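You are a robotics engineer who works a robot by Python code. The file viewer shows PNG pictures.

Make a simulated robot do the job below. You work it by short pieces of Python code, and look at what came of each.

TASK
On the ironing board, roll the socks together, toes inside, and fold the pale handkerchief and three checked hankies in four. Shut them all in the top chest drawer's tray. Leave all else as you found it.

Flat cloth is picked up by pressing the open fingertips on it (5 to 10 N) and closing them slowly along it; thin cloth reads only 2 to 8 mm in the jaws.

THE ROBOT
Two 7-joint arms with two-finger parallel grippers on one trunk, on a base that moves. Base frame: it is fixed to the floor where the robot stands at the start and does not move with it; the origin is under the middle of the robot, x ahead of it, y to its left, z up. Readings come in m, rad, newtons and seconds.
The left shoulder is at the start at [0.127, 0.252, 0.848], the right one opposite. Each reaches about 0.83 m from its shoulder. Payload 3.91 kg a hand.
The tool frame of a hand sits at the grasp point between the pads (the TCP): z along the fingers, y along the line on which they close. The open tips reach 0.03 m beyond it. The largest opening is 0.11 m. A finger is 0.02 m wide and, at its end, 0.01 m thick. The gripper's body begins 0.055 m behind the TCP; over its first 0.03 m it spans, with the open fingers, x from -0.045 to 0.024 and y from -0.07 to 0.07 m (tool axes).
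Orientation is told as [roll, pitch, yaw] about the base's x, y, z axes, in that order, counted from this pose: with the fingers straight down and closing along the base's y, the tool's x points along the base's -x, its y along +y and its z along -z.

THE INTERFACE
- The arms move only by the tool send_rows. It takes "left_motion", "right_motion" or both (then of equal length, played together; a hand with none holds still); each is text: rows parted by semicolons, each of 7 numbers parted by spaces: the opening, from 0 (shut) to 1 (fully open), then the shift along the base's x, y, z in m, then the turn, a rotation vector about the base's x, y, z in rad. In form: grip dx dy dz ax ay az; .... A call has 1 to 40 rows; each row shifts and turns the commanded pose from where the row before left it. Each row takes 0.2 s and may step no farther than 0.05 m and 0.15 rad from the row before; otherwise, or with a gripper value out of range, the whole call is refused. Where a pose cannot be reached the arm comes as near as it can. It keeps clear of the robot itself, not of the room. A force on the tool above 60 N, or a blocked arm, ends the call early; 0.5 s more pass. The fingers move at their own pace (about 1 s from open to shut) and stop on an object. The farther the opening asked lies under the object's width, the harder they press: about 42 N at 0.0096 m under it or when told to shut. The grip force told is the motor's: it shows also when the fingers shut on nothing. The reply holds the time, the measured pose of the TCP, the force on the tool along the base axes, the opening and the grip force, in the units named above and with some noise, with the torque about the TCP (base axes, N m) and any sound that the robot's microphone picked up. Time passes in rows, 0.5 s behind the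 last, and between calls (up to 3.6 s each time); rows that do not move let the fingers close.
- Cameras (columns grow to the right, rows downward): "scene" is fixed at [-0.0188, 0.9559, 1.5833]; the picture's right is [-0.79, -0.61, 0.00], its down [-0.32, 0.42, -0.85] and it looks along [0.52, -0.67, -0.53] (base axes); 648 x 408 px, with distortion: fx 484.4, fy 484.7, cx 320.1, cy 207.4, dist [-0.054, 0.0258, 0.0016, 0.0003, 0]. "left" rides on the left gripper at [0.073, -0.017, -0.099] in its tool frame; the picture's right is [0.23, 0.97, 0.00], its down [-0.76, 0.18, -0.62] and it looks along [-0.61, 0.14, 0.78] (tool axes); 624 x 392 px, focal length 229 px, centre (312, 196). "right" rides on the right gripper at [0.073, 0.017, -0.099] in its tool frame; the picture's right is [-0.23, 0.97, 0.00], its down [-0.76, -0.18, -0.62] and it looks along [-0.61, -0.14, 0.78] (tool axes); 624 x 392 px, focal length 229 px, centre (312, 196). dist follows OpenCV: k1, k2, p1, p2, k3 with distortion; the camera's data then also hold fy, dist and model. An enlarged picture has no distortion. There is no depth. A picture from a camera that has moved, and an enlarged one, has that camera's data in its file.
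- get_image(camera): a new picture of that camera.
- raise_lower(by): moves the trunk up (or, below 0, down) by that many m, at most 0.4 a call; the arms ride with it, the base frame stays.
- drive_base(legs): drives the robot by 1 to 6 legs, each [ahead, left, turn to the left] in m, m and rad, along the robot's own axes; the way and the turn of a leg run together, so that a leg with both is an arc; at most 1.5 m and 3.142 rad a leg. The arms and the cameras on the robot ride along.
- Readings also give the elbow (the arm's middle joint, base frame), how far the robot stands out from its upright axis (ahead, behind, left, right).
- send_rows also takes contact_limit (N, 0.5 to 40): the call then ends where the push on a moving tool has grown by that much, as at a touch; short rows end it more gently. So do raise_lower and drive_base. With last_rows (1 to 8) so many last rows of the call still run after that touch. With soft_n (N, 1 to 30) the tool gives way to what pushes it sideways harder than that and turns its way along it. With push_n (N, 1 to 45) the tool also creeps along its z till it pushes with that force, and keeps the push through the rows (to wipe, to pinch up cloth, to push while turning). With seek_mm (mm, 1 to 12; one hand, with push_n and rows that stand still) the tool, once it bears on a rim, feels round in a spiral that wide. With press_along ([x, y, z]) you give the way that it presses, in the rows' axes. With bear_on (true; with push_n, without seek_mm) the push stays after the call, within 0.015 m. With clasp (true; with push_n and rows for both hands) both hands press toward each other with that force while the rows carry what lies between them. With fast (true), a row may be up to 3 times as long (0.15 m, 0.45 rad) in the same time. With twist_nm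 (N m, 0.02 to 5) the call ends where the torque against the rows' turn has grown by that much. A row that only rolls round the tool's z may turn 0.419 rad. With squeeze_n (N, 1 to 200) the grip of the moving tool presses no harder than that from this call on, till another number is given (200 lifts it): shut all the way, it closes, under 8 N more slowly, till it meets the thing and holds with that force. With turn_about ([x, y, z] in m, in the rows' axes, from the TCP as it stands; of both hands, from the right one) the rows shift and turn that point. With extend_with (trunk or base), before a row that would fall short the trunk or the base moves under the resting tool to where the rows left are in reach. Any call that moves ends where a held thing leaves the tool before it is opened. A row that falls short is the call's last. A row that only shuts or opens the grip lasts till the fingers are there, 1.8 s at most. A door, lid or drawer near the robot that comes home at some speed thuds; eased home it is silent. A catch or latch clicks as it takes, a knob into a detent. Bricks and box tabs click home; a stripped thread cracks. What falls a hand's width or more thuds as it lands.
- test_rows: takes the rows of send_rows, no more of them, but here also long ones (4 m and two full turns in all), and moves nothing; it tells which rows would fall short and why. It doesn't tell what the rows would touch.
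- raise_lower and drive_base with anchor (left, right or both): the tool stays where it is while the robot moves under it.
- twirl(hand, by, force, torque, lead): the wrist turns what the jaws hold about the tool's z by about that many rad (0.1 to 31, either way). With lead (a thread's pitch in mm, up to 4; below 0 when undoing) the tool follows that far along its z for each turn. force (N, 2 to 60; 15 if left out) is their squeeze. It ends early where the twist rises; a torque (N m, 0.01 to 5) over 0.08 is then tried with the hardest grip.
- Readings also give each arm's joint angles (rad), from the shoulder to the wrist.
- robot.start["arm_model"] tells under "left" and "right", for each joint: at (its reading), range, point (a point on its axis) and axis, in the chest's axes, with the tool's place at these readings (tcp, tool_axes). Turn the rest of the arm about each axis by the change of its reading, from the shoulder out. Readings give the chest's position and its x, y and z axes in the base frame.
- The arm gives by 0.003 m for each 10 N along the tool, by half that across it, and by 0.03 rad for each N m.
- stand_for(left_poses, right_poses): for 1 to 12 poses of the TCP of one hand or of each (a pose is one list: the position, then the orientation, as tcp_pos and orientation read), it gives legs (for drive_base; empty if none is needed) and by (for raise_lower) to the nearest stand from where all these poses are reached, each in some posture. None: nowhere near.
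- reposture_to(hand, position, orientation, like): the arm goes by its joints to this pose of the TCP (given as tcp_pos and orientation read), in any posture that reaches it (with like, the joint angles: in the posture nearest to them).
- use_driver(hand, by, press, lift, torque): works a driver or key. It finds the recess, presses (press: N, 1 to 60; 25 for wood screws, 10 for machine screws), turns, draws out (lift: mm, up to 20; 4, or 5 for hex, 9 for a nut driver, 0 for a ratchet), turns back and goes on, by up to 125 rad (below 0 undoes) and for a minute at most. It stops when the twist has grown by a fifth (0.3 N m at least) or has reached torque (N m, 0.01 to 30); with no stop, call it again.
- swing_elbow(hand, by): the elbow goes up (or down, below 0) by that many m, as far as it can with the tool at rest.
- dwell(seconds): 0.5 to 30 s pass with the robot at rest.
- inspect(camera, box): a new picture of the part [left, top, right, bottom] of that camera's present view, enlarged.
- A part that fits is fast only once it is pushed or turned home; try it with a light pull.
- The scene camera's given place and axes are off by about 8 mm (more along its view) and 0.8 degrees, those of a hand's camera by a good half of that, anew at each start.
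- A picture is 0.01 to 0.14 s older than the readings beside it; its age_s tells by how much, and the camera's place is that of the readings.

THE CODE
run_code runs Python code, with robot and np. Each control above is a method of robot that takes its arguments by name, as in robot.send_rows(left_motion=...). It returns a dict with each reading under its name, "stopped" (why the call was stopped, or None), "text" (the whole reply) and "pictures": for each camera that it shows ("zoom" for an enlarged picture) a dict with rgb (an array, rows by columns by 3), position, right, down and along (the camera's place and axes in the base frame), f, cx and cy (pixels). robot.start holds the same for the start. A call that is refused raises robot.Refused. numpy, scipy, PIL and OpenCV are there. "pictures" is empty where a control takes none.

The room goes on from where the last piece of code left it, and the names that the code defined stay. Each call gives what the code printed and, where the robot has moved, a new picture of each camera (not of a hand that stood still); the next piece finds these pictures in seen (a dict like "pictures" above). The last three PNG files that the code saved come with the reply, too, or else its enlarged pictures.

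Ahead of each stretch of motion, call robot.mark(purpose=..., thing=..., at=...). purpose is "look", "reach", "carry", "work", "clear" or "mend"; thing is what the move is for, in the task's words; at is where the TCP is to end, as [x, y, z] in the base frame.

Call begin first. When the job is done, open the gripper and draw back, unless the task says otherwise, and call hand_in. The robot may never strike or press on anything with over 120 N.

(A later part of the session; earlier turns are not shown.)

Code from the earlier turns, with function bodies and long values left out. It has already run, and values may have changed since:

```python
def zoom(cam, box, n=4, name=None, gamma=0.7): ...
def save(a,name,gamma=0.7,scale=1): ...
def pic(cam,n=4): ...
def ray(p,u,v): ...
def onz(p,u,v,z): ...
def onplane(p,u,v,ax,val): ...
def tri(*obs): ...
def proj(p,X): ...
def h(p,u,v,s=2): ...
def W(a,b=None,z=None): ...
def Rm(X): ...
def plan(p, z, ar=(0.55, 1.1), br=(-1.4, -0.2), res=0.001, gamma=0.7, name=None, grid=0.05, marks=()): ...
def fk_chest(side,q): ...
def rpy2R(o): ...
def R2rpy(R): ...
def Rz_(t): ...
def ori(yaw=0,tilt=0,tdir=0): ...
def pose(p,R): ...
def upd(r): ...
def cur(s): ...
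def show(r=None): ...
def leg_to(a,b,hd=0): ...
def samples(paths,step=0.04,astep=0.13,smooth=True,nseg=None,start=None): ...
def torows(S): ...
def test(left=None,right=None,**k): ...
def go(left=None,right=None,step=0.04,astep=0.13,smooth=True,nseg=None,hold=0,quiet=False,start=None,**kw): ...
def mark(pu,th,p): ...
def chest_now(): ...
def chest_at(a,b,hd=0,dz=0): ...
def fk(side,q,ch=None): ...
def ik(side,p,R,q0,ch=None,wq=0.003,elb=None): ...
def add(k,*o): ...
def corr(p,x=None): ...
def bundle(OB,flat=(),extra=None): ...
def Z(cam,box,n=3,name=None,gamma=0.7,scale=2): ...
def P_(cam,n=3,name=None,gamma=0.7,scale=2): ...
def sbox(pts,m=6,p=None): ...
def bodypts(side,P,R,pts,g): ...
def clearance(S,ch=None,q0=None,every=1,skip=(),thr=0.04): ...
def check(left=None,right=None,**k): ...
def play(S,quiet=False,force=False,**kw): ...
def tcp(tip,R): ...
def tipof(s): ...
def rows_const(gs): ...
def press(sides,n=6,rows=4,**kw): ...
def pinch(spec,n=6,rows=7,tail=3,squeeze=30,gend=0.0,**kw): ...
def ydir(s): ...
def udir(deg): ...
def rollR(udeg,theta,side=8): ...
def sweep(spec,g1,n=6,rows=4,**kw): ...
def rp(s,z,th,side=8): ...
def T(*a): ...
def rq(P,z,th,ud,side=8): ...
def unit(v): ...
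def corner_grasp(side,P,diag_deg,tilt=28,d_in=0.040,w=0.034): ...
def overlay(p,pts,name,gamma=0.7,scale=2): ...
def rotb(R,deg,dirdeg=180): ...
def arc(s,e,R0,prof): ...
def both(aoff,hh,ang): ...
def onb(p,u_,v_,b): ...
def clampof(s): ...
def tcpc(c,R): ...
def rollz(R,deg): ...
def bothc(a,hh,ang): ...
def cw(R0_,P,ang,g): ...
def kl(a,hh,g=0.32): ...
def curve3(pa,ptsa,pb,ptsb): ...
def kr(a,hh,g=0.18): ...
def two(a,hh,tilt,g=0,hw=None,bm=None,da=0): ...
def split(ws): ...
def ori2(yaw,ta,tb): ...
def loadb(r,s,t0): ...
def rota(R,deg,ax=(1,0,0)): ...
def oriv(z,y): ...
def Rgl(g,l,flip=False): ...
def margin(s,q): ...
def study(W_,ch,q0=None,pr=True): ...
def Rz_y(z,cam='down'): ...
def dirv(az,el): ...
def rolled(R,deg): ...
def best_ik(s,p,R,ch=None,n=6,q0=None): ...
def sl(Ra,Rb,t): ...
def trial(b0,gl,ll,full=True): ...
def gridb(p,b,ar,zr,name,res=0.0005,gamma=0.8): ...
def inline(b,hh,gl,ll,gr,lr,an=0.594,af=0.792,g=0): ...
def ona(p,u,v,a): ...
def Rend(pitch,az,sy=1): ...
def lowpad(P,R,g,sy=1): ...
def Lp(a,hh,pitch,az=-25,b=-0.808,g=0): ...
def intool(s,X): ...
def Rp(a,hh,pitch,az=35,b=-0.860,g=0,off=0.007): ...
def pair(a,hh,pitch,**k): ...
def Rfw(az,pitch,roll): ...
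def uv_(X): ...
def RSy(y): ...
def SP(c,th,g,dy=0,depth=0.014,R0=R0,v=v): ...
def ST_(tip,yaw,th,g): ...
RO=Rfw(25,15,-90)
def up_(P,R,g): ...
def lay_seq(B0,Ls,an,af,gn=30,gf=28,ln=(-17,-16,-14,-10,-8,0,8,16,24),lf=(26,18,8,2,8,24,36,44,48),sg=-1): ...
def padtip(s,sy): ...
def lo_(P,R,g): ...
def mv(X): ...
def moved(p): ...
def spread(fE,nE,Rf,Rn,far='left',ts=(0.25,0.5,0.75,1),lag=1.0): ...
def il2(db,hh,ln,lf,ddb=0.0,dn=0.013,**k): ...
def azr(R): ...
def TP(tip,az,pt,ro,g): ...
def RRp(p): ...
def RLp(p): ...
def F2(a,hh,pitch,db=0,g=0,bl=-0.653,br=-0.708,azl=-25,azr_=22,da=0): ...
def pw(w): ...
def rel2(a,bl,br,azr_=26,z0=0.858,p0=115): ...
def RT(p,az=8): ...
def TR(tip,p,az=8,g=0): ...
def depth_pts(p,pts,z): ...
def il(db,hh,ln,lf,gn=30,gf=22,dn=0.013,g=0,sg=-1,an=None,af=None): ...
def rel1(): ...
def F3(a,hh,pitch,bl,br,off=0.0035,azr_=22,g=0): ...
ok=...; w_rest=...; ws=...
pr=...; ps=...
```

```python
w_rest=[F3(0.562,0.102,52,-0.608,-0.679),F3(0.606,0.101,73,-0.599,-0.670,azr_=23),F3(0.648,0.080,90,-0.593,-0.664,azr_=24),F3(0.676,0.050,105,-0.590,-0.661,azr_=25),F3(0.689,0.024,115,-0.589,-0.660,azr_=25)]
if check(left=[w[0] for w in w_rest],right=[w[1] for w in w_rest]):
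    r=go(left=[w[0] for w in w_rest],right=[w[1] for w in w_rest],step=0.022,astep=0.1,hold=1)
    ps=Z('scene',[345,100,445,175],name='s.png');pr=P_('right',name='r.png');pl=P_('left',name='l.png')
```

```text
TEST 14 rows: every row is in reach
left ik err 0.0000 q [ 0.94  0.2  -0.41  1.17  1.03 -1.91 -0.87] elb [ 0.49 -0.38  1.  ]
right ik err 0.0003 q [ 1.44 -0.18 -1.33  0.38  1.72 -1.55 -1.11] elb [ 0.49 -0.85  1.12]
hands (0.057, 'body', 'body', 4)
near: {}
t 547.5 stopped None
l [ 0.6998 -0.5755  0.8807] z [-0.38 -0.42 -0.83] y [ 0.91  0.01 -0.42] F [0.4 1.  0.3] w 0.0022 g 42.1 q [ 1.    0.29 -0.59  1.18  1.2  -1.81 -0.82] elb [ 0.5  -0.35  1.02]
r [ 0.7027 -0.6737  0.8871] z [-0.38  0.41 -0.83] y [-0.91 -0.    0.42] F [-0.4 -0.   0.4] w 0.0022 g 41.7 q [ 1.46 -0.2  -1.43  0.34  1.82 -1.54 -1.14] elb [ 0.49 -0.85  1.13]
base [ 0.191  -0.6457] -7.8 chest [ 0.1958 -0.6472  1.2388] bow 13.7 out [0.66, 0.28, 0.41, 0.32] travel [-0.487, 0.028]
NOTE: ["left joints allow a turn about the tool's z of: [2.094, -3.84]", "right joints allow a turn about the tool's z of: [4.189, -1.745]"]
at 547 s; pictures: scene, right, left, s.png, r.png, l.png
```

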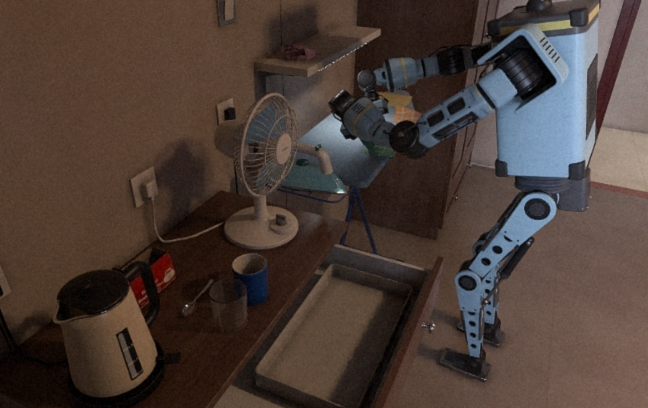

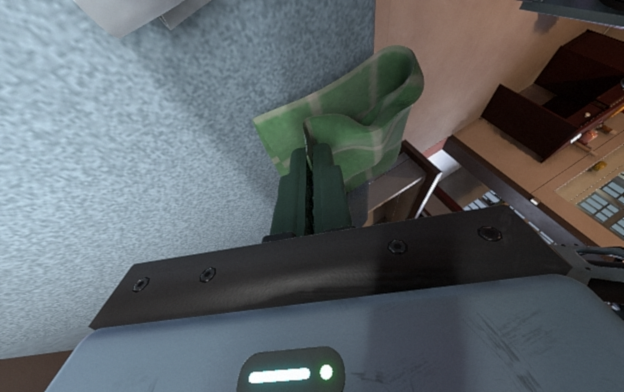

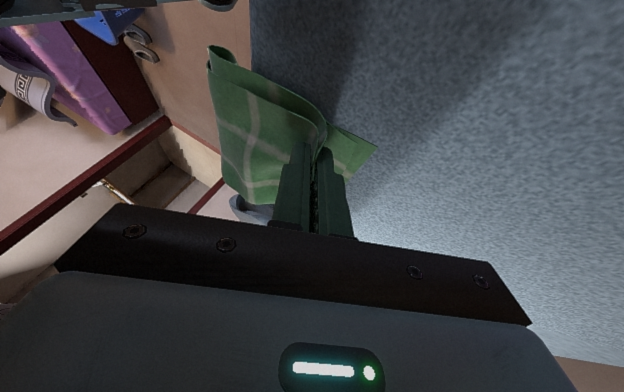

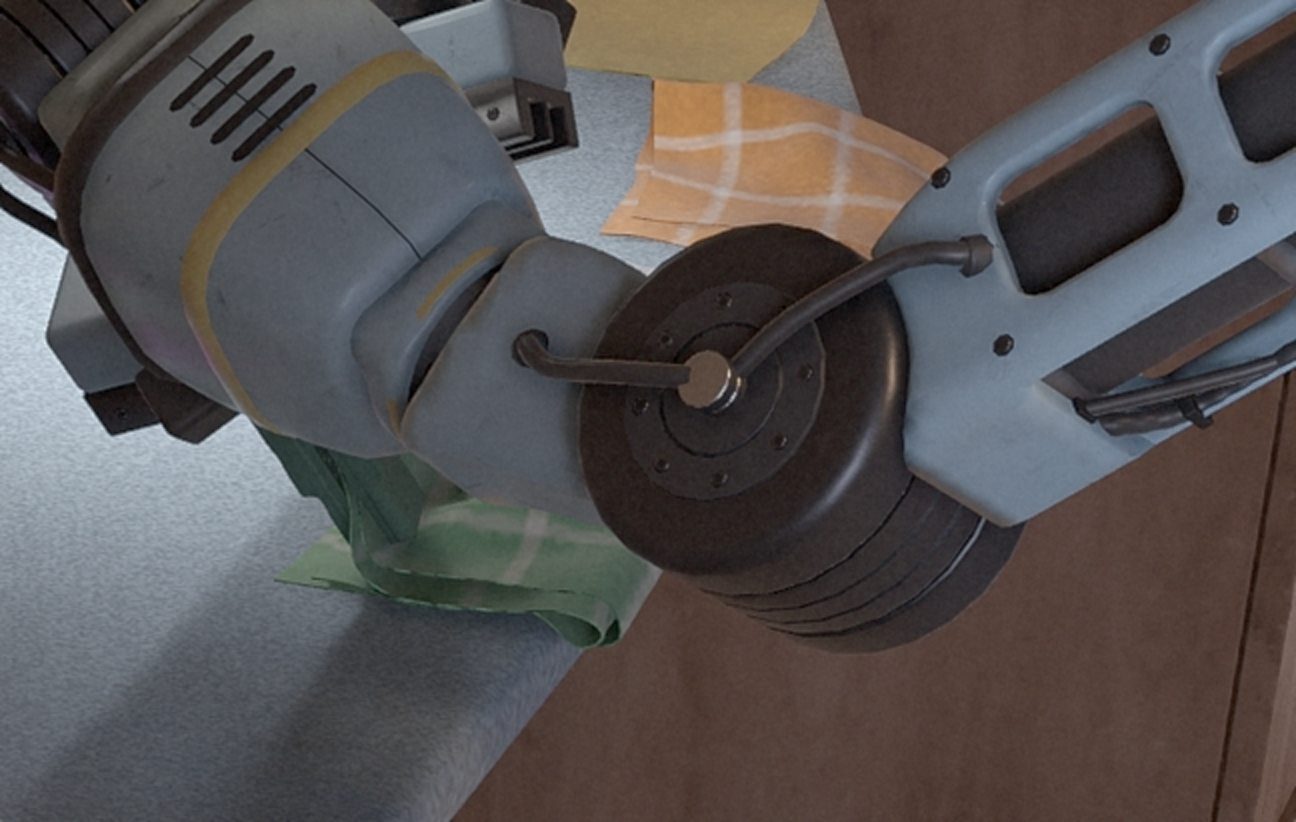

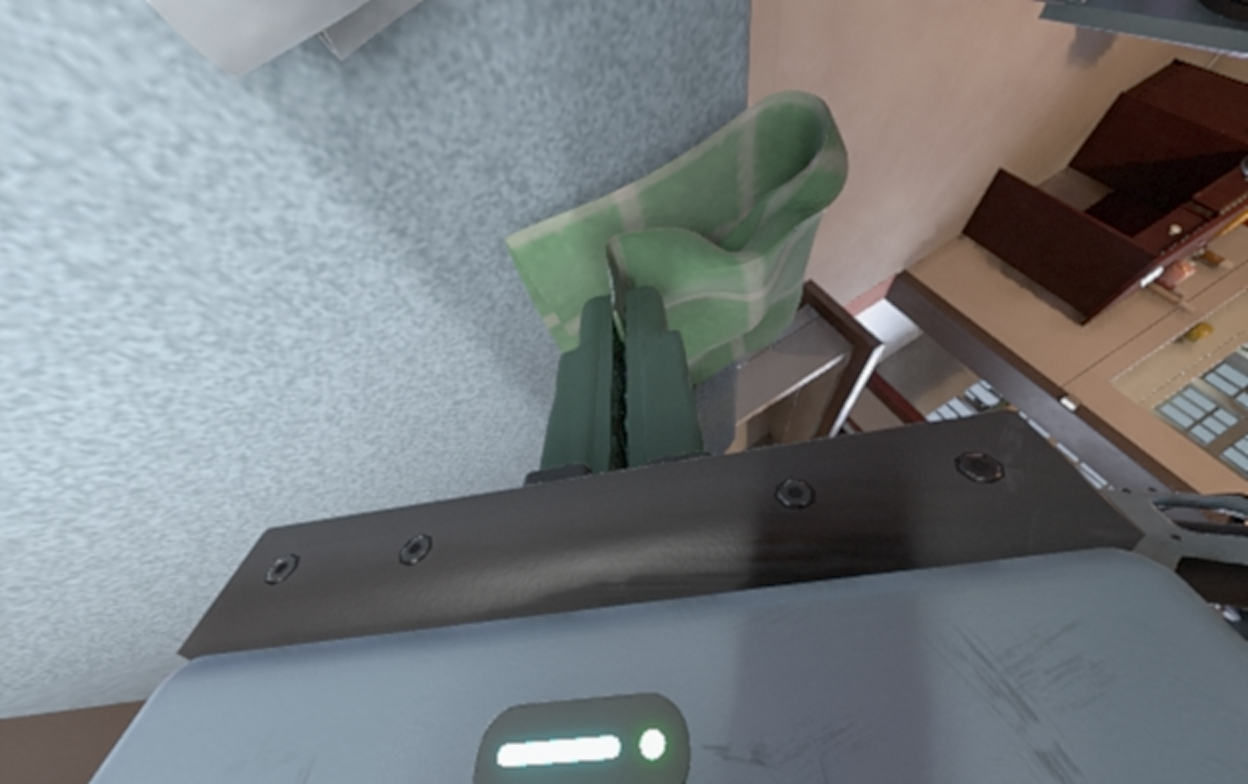

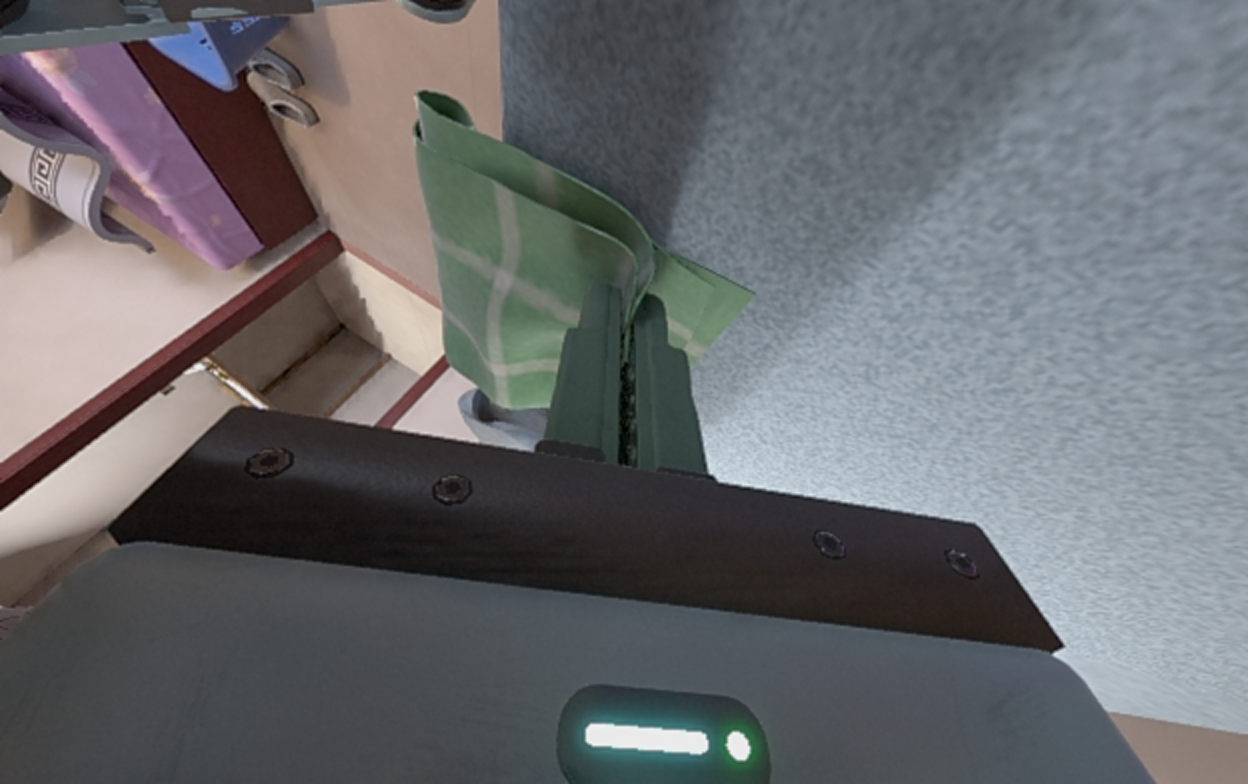

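```python
def rel3():
    out={}
    for s,sy,az_,sb in (('left',1,-25,1),('right',-1,25,-0.6)):
        t_=tipof(s);L=[]
        for (da,dz,db,pt,g) in ((0,0,0,115,0.14),(0.012,0.028,0.011,111,0.15),(0.014,0.060,0.024,98,0.18)):
            R=Rend(pt,az_,sy);L.append((tcp(t_+[da,db*sb,dz],R),R,g))
        out[s]=L
    return out['left'],out['right']
rl,rr=rel3()
def LT(p,az=-4): return Rend(p,az,1)
def TL(tip,p,az=-4,g=0): R=LT(p,az);return (tcp(tip,R),R,g)
Lw=[TL([0.645,-0.59,0.925],68,-18,0.3),TL([0.572,-0.615,0.89],30,-10,0.42),lowpad([0.575,-0.628,0.805],LT(-4),0.52,1)]
Ra_=rr[-1][1]
Rw=[(tcp([0.715,-0.70,0.985],sl(Ra_,RO,0.25)),sl(Ra_,RO,0.25),0.35),(tcp([0.765,-0.70,1.085],sl(Ra_,RO,0.65)),sl(Ra_,RO,0.65),0.6),up_([0.845,-0.675,1.20],RO,0.8)]
if check(left=rl+Lw,right=rr+Rw,step=0.035,astep=0.145):
    mark('clear','green checked hanky',rl[-1][0])
    r=go(left=rl,right=rr,step=0.02,nseg=[3,0,0],quiet=True)
    mark('reach','green checked hanky',Lw[-1][0])
    r=go(left=Lw,right=Rw,step=0.04,astep=0.145)
    ps=Z('scene',[345,105,435,175],name='s.png');pr=P_('right',name='r.png');pl=P_('left',name='l.png')
```

```text
TEST 18 rows: every row is in reach
left ik err 0.0000 q [ 0.45  0.36 -1.44  1.65 -1.41 -1.47  0.25] elb [ 0.33 -0.32  0.92]
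right ik err 0.0001 q [ 1.61  0.36 -1.37  1.65  0.36 -0.79 -0.49] elb [ 0.48 -1.03  1.18]
hands (0.062, 'body', 'body', 0)
near: {}
t 553.7 stopped None
l [ 0.5433 -0.6256  0.831 ] z [ 0.99 -0.07  0.07] y [-0.07 -0.    1.  ] F [-0.3  1.3  0.5] w 0.0582 g 0.1 q [ 0.44  0.36 -1.43  1.65 -1.42 -1.46  0.24] elb [ 0.33 -0.32  0.92]
r [ 0.8082 -0.6921  1.1655] z [ 0.88  0.41 -0.26] y [-0.24 -0.11 -0.97] F [-0.5 -0.1  0.8] w 0.0883 g 0.1 q [ 1.67  0.37 -1.44  1.65  0.36 -0.77 -0.42] elb [ 0.48 -1.03  1.19]
base [ 0.1911 -0.6456] -7.8 chest [ 0.1963 -0.647   1.2383] bow 13.8 out [0.66, 0.28, 0.4, 0.41] travel [-0.487, 0.028]
NOTE: ["left joints allow a turn about the tool's z of: [3.316, -2.618]", "right joints allow a turn about the tool's z of: [3.142, -4.189]"]
at 554 s; pictures: scene, right, left, s.png, r.png, l.png
```

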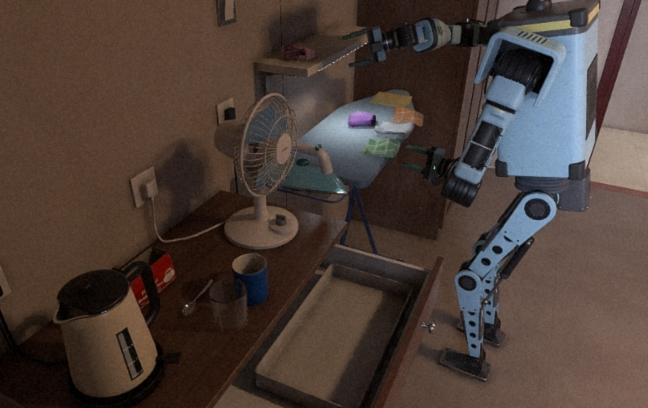

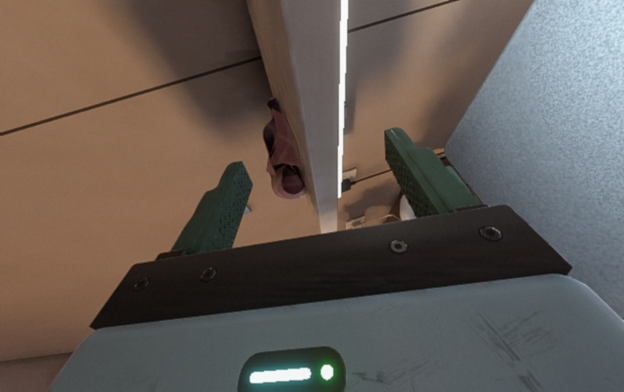

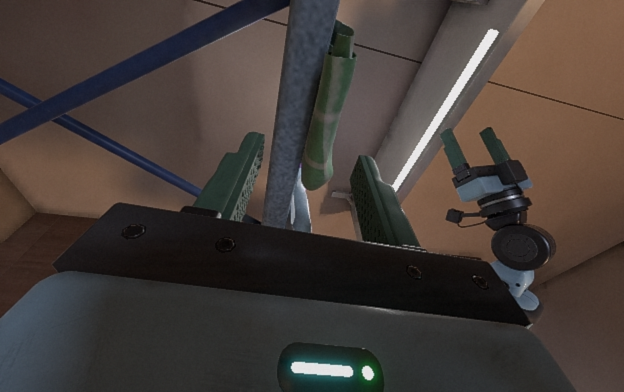

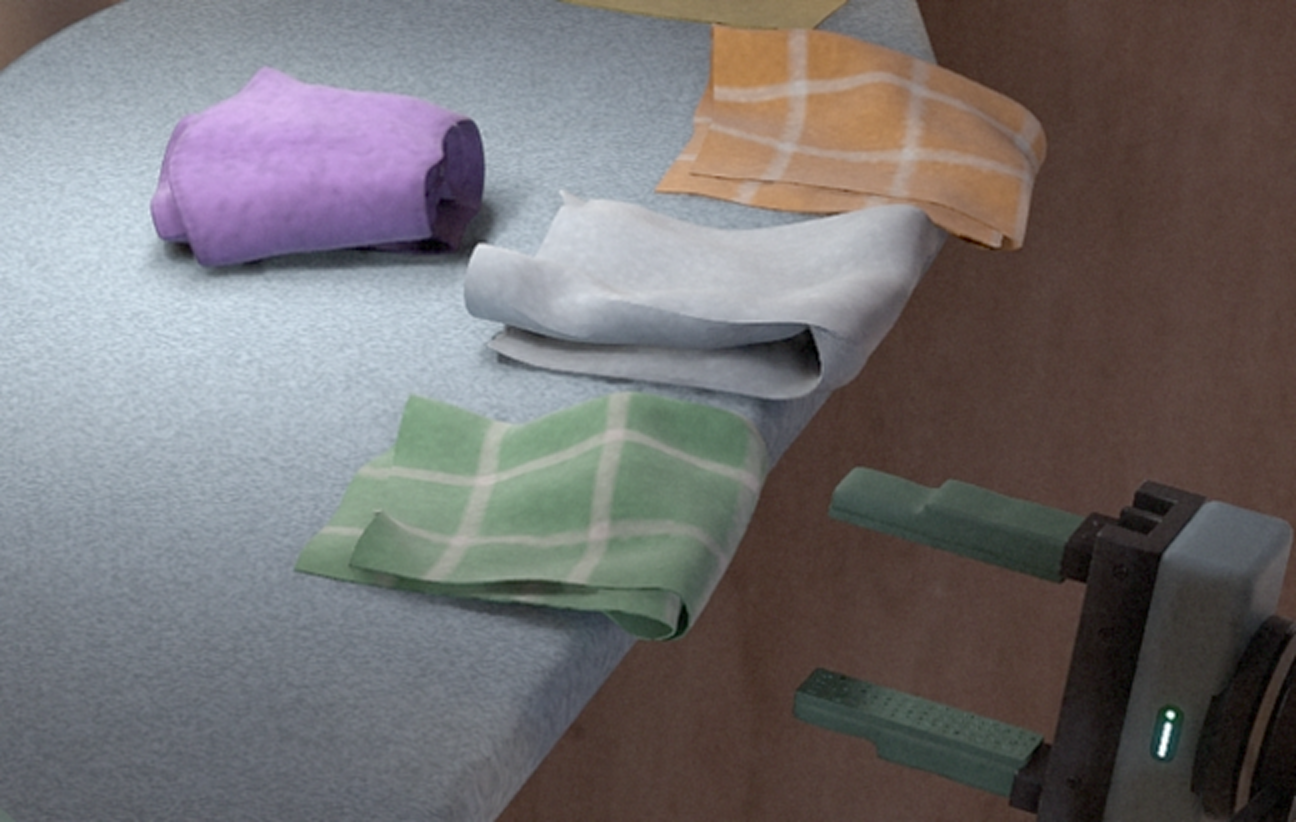

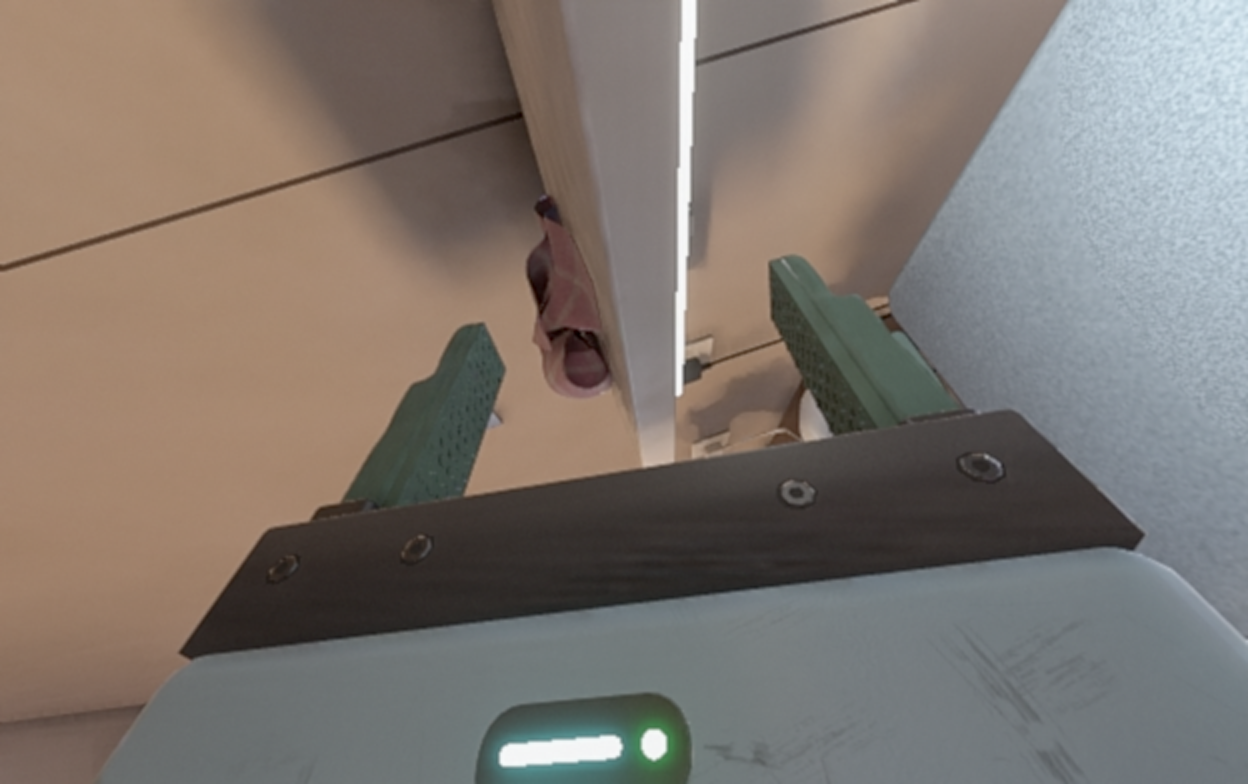

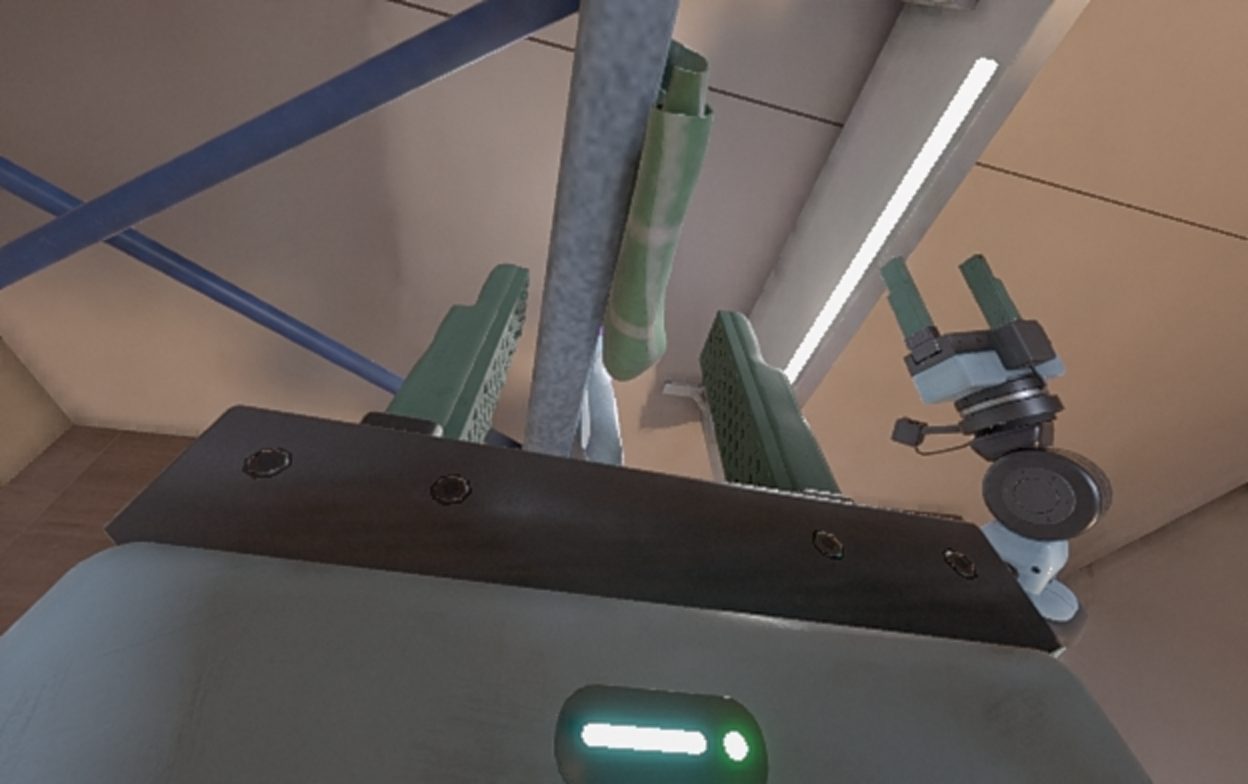

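```python
print('loop left end',T(h(pl,690,114),h(ps,689,617)),'stripe',T(h(pl,655,236),h(ps,724,560)),T(h(pl,632,330),h(ps,752,490)),'right end',T(h(pl,632,379),h(ps,766,450)))
print('corners',Rm(onz(ps,295/2,571/2,0.834)),Rm(onz(ps,350/2,566/2,0.838)),Rm(onz(ps,410/2,395/2,0.85)))
zr=Z('right',[240,85,340,205],name='r.png',gamma=0.45);zs=Z('scene',[276,36,326,68],name='s.png',gamma=0.5)
c=W([0.909,-0.633,1.152]);print(proj(zr,c)*2,proj(zs,c)*2)
```

```text
loop left end (array([ 0.597 , -0.5712,  0.8393]), [0.0012, 0.0012]) stripe (array([ 0.5987, -0.6094,  0.8406]), [0.0023, 0.0023]) (array([ 0.6044, -0.6538,  0.8442]), [0.0032, 0.0032]) right end (array([ 0.6065, -0.68  ,  0.849 ]), [0.0007, 0.0007])
corners [ 0.7196 -0.5627  0.834 ] [ 0.7028 -0.5654  0.838 ] [ 0.7217 -0.6708  0.85  ]
[650.5828 296.7466] [1156.5953  457.4509]
at 554 s; pictures: r.png, s.png
```

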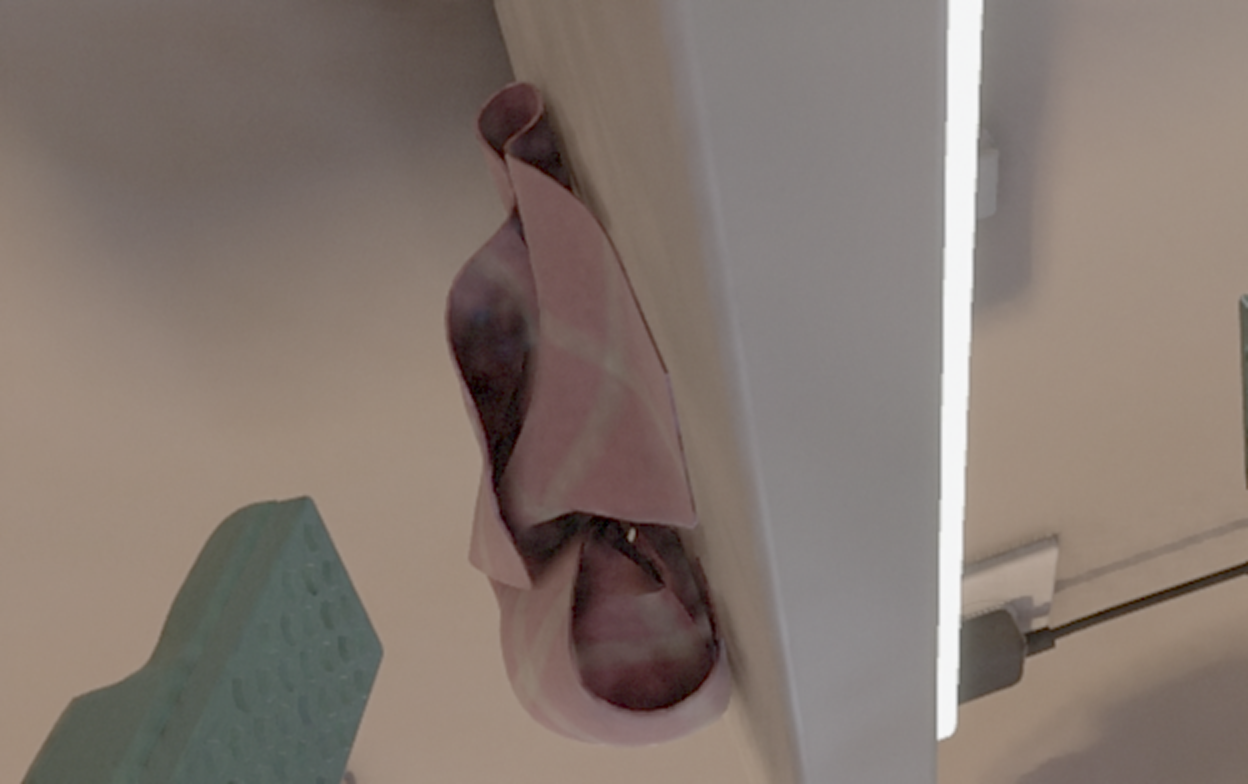

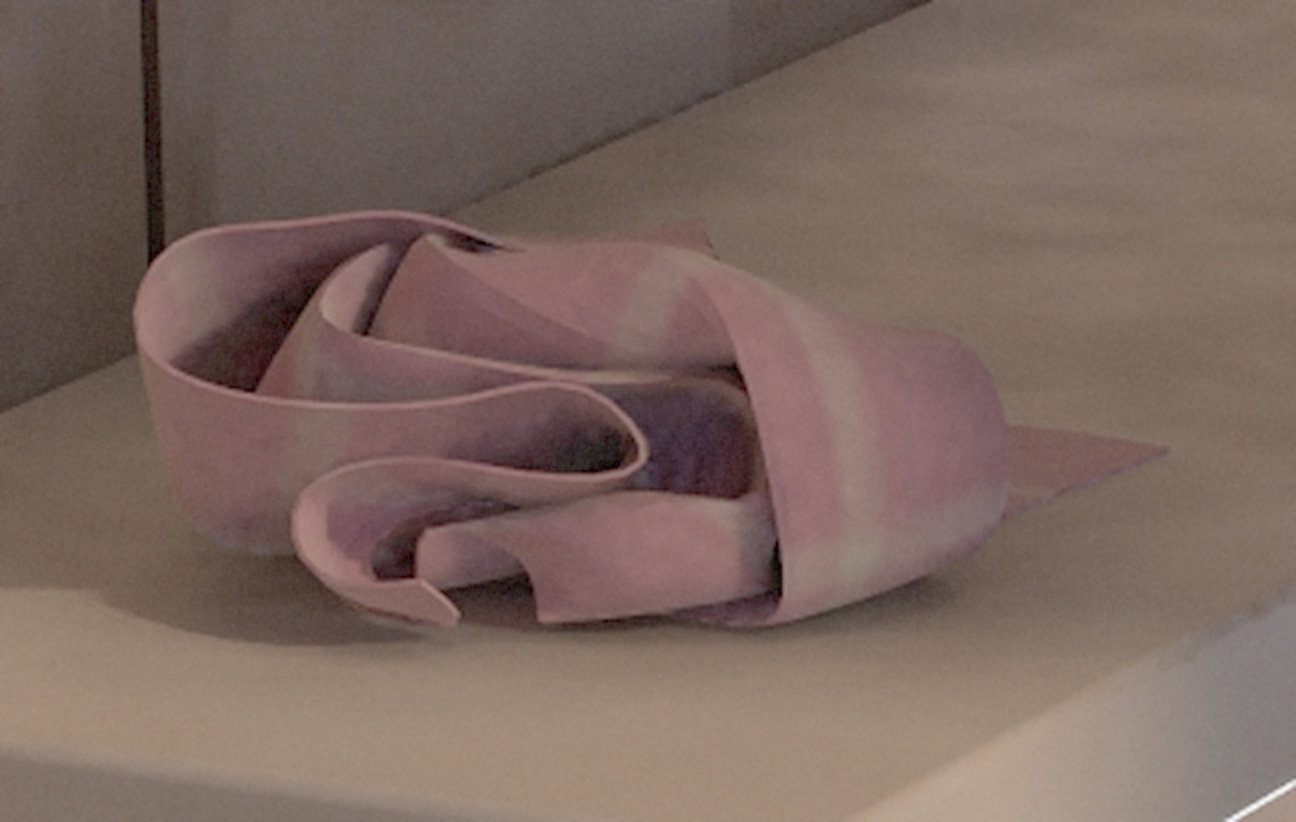

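```python
print('pink corner',T(h(zr,668,373),h(zs,1168,451)),'edge',ona(zr,695/2,525/2,0.915),Rm(onz(zr,695/2,525/2,1.152)),Rm(onz(zr,600/2,225/2,1.152)),Rm(onz(zs,1005/2,520/2,1.152)),Rm(onz(zs,1010/2,425/2,1.152)))
w=[lowpad([0.603,-0.626,0.818],LT(-5,0),0.44,1),lowpad([0.615,-0.626,0.828],LT(-4,2),0.36,1),lowpad([0.616,-0.626,0.839],LT(-1,2),0.2,1),TL([0.616,-0.626,0.844],0,2)]
wc=[TL([0.617,-0.626,0.862],6,2),TL([0.63,-0.62,0.915],22,1),TL([0.66,-0.575,0.96],33,0),TL([0.695,-0.505,0.965],34,-2),TL([0.715,-0.474,0.950],33,-3)]
wd=[TL([0.692,-0.473,0.918],30,-3),TL([0.662,-0.472,0.893],22,-3),TL([0.633,-0.472,0.868],12,-3),TL([0.615,-0.472,0.848],4,-3)]
print(check(left=w+wc+wd))
mark('reach','green checked hanky',w[-1][0])
r=go(left=w,step=0.014,hold=3)
zl=Z('left',[250,0,400,220],name='l.png',gamma=0.6);ps=Z('scene',[345,105,435,175],name='s.png')
```

```text
pink corner (array([ 0.9029, -0.6239,  1.1543]), [0.0013, 0.0013]) edge [ 0.915  -0.5677  1.1527] [ 0.9203 -0.5603  1.152 ] [ 0.9499 -0.6108  1.152 ] [ 0.9134 -0.5929  1.152 ] [ 0.9348 -0.6402  1.152 ]
TEST 22 rows: every row is in reach
left ik err 0.0000 q [ 0.14  0.72 -0.95  1.98 -1.3  -1.09  0.25] elb [ 0.27 -0.2   0.97]
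right ik err 0.0000 q [ 1.67  0.37 -1.45  1.65  0.36 -0.77 -0.42] elb [ 0.48 -1.03  1.19]
hands (0.115, 'body', 'body', 10)
near: {}
True
t 555.7 stopped None
l [ 0.5855 -0.6269  0.8443] z [ 1.    0.04 -0.  ] y [ 0. -0.  1.] F [-0.1  1.4  0.4] w 0.0026 g 41.8 q [ 0.47  0.3  -1.32  1.66 -1.29 -1.45  0.14] elb [ 0.34 -0.34  0.92]
r [ 0.8081 -0.6919  1.1656] z [ 0.88  0.41 -0.26] y [-0.24 -0.11 -0.97] F [-0.2 -0.4  0.8] w 0.0883 g 0.1 q [ 1.67  0.37 -1.45  1.65  0.36 -0.78 -0.42] elb [ 0.48 -1.03  1.19]
base [ 0.1911 -0.6456] -7.8 chest [ 0.1963 -0.647   1.2383] bow 13.8 out [0.66, 0.28, 0.39, 0.41] travel [-0.487, 0.028]
NOTE: ["left joints allow a turn about the tool's z of: [3.491, -2.793]"]
at 556 s; pictures: scene, left, l.png, s.png
```

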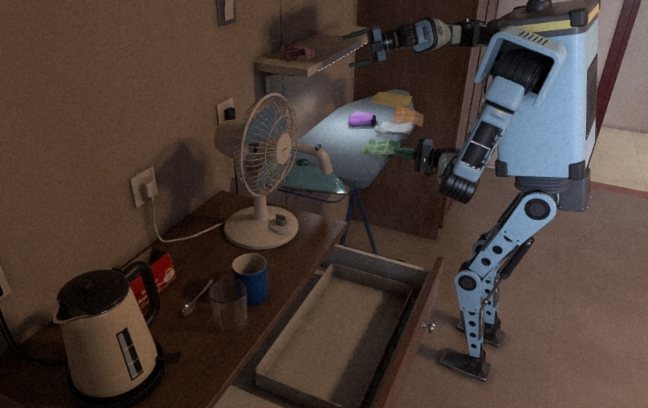

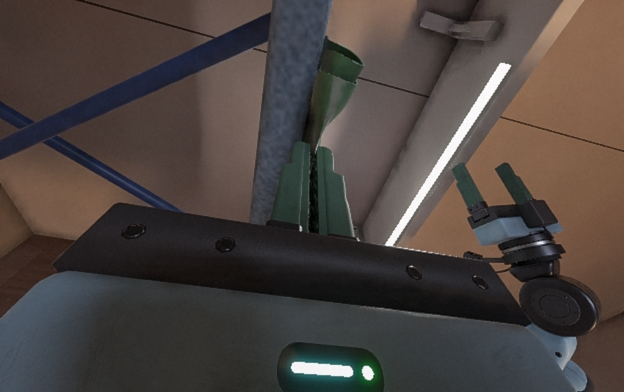

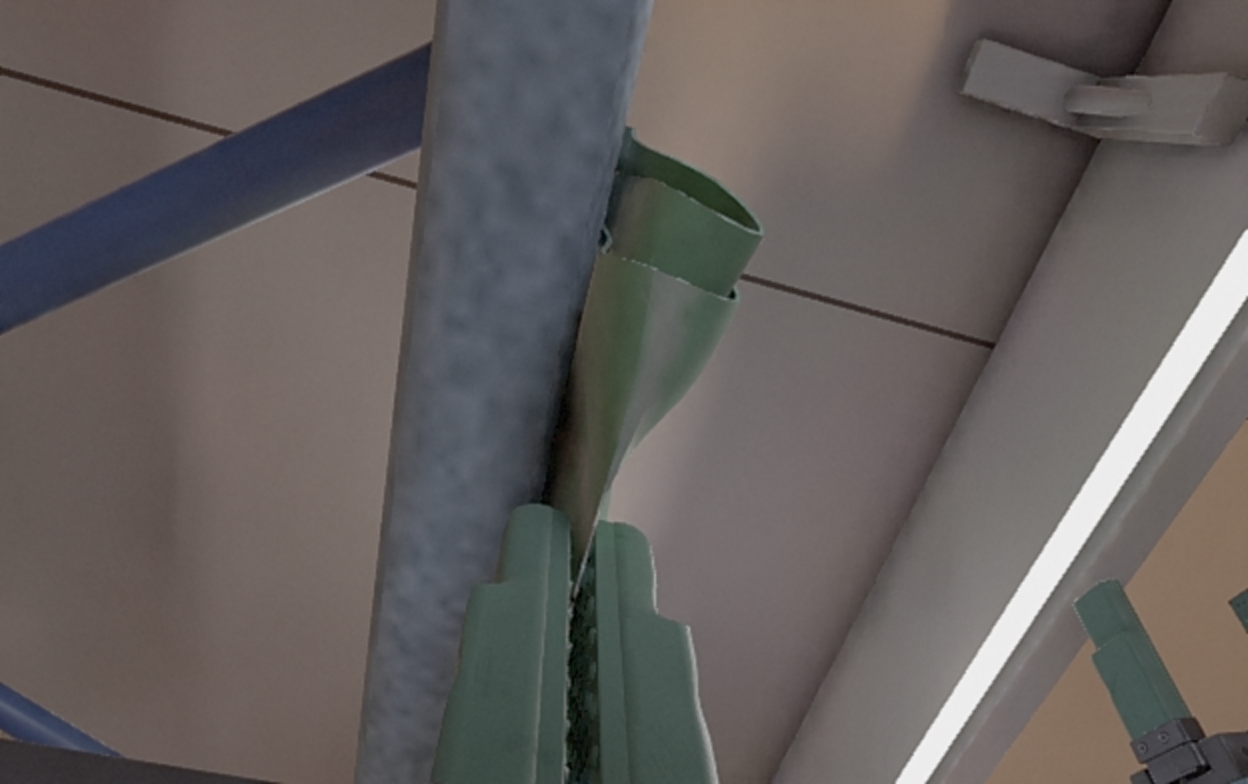

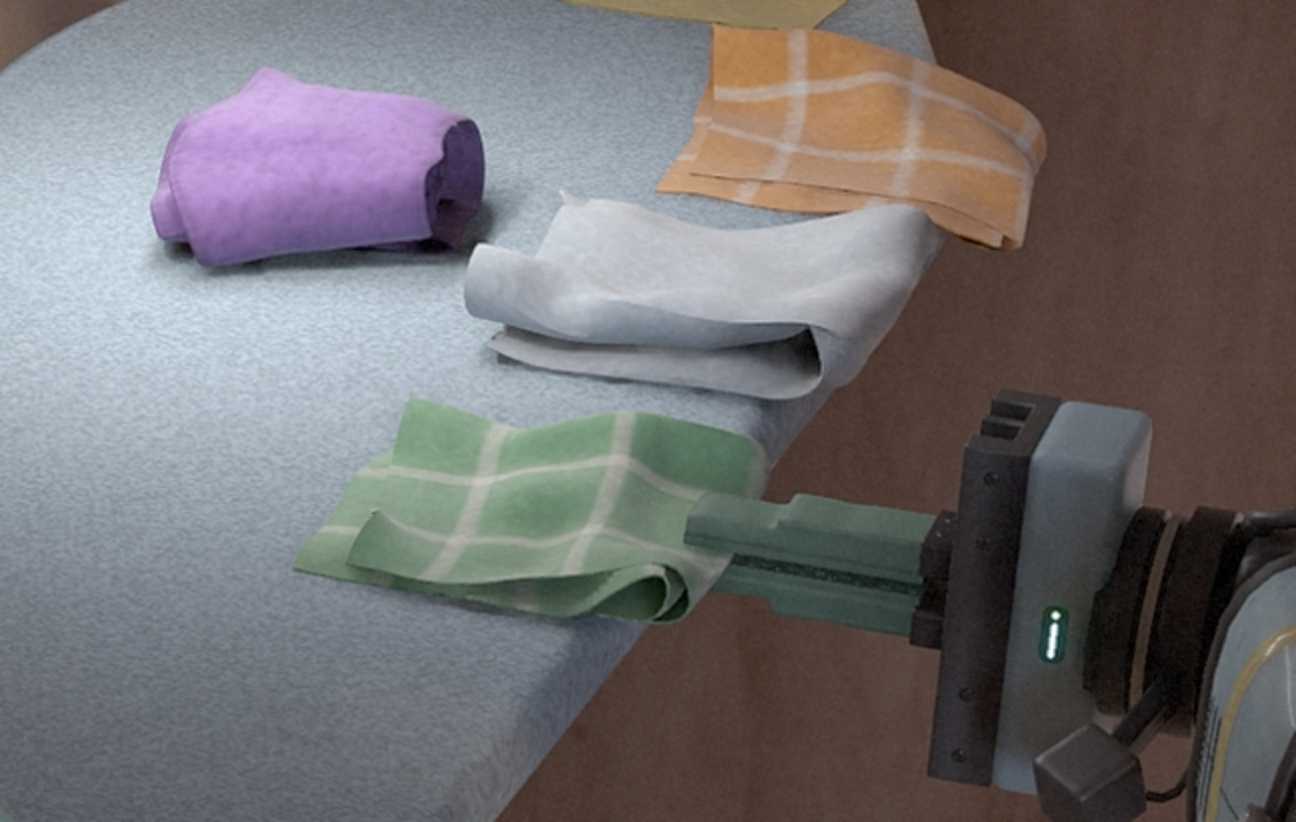

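```python
mark('carry','green checked hanky',wd[-1][0])
r=go(left=wc,step=0.025,astep=0.1,hold=2,quiet=True)
ps0=Z('scene',[340,105,430,185],n=1,name='s0.png')
r=go(left=wd,step=0.018,astep=0.1,hold=1)
ps=Z('scene',[340,115,430,185],name='s.png');pl=P_('left',name='l.png')
```

```text
t 562.5 stopped None
l [ 0.585  -0.4707  0.8503] z [ 1.   -0.06 -0.07] y [0.07 0.   1.  ] F [0.1 1.5 1.1] w 0.0026 g 42.2 q [ 0.01  0.63 -0.77  1.98 -1.37 -0.94  0.22] elb [ 0.23 -0.22  0.96]
r [ 0.8081 -0.692   1.1657] z [ 0.88  0.41 -0.26] y [-0.24 -0.11 -0.97] F [-0.5 -0.2  0.7] w 0.0883 g 0.2 q [ 1.68  0.37 -1.46  1.65  0.36 -0.77 -0.4 ] elb [ 0.48 -1.03  1.2 ]
base [ 0.1911 -0.6456] -7.8 chest [ 0.1961 -0.6471  1.2386] bow 13.7 out [0.66, 0.28, 0.51, 0.41] travel [-0.487, 0.028]
NOTE: ["left joints allow a turn about the tool's z of: [3.316, -2.793]"]
at 563 s; pictures: scene, left, s0.png, s.png, l.png
```

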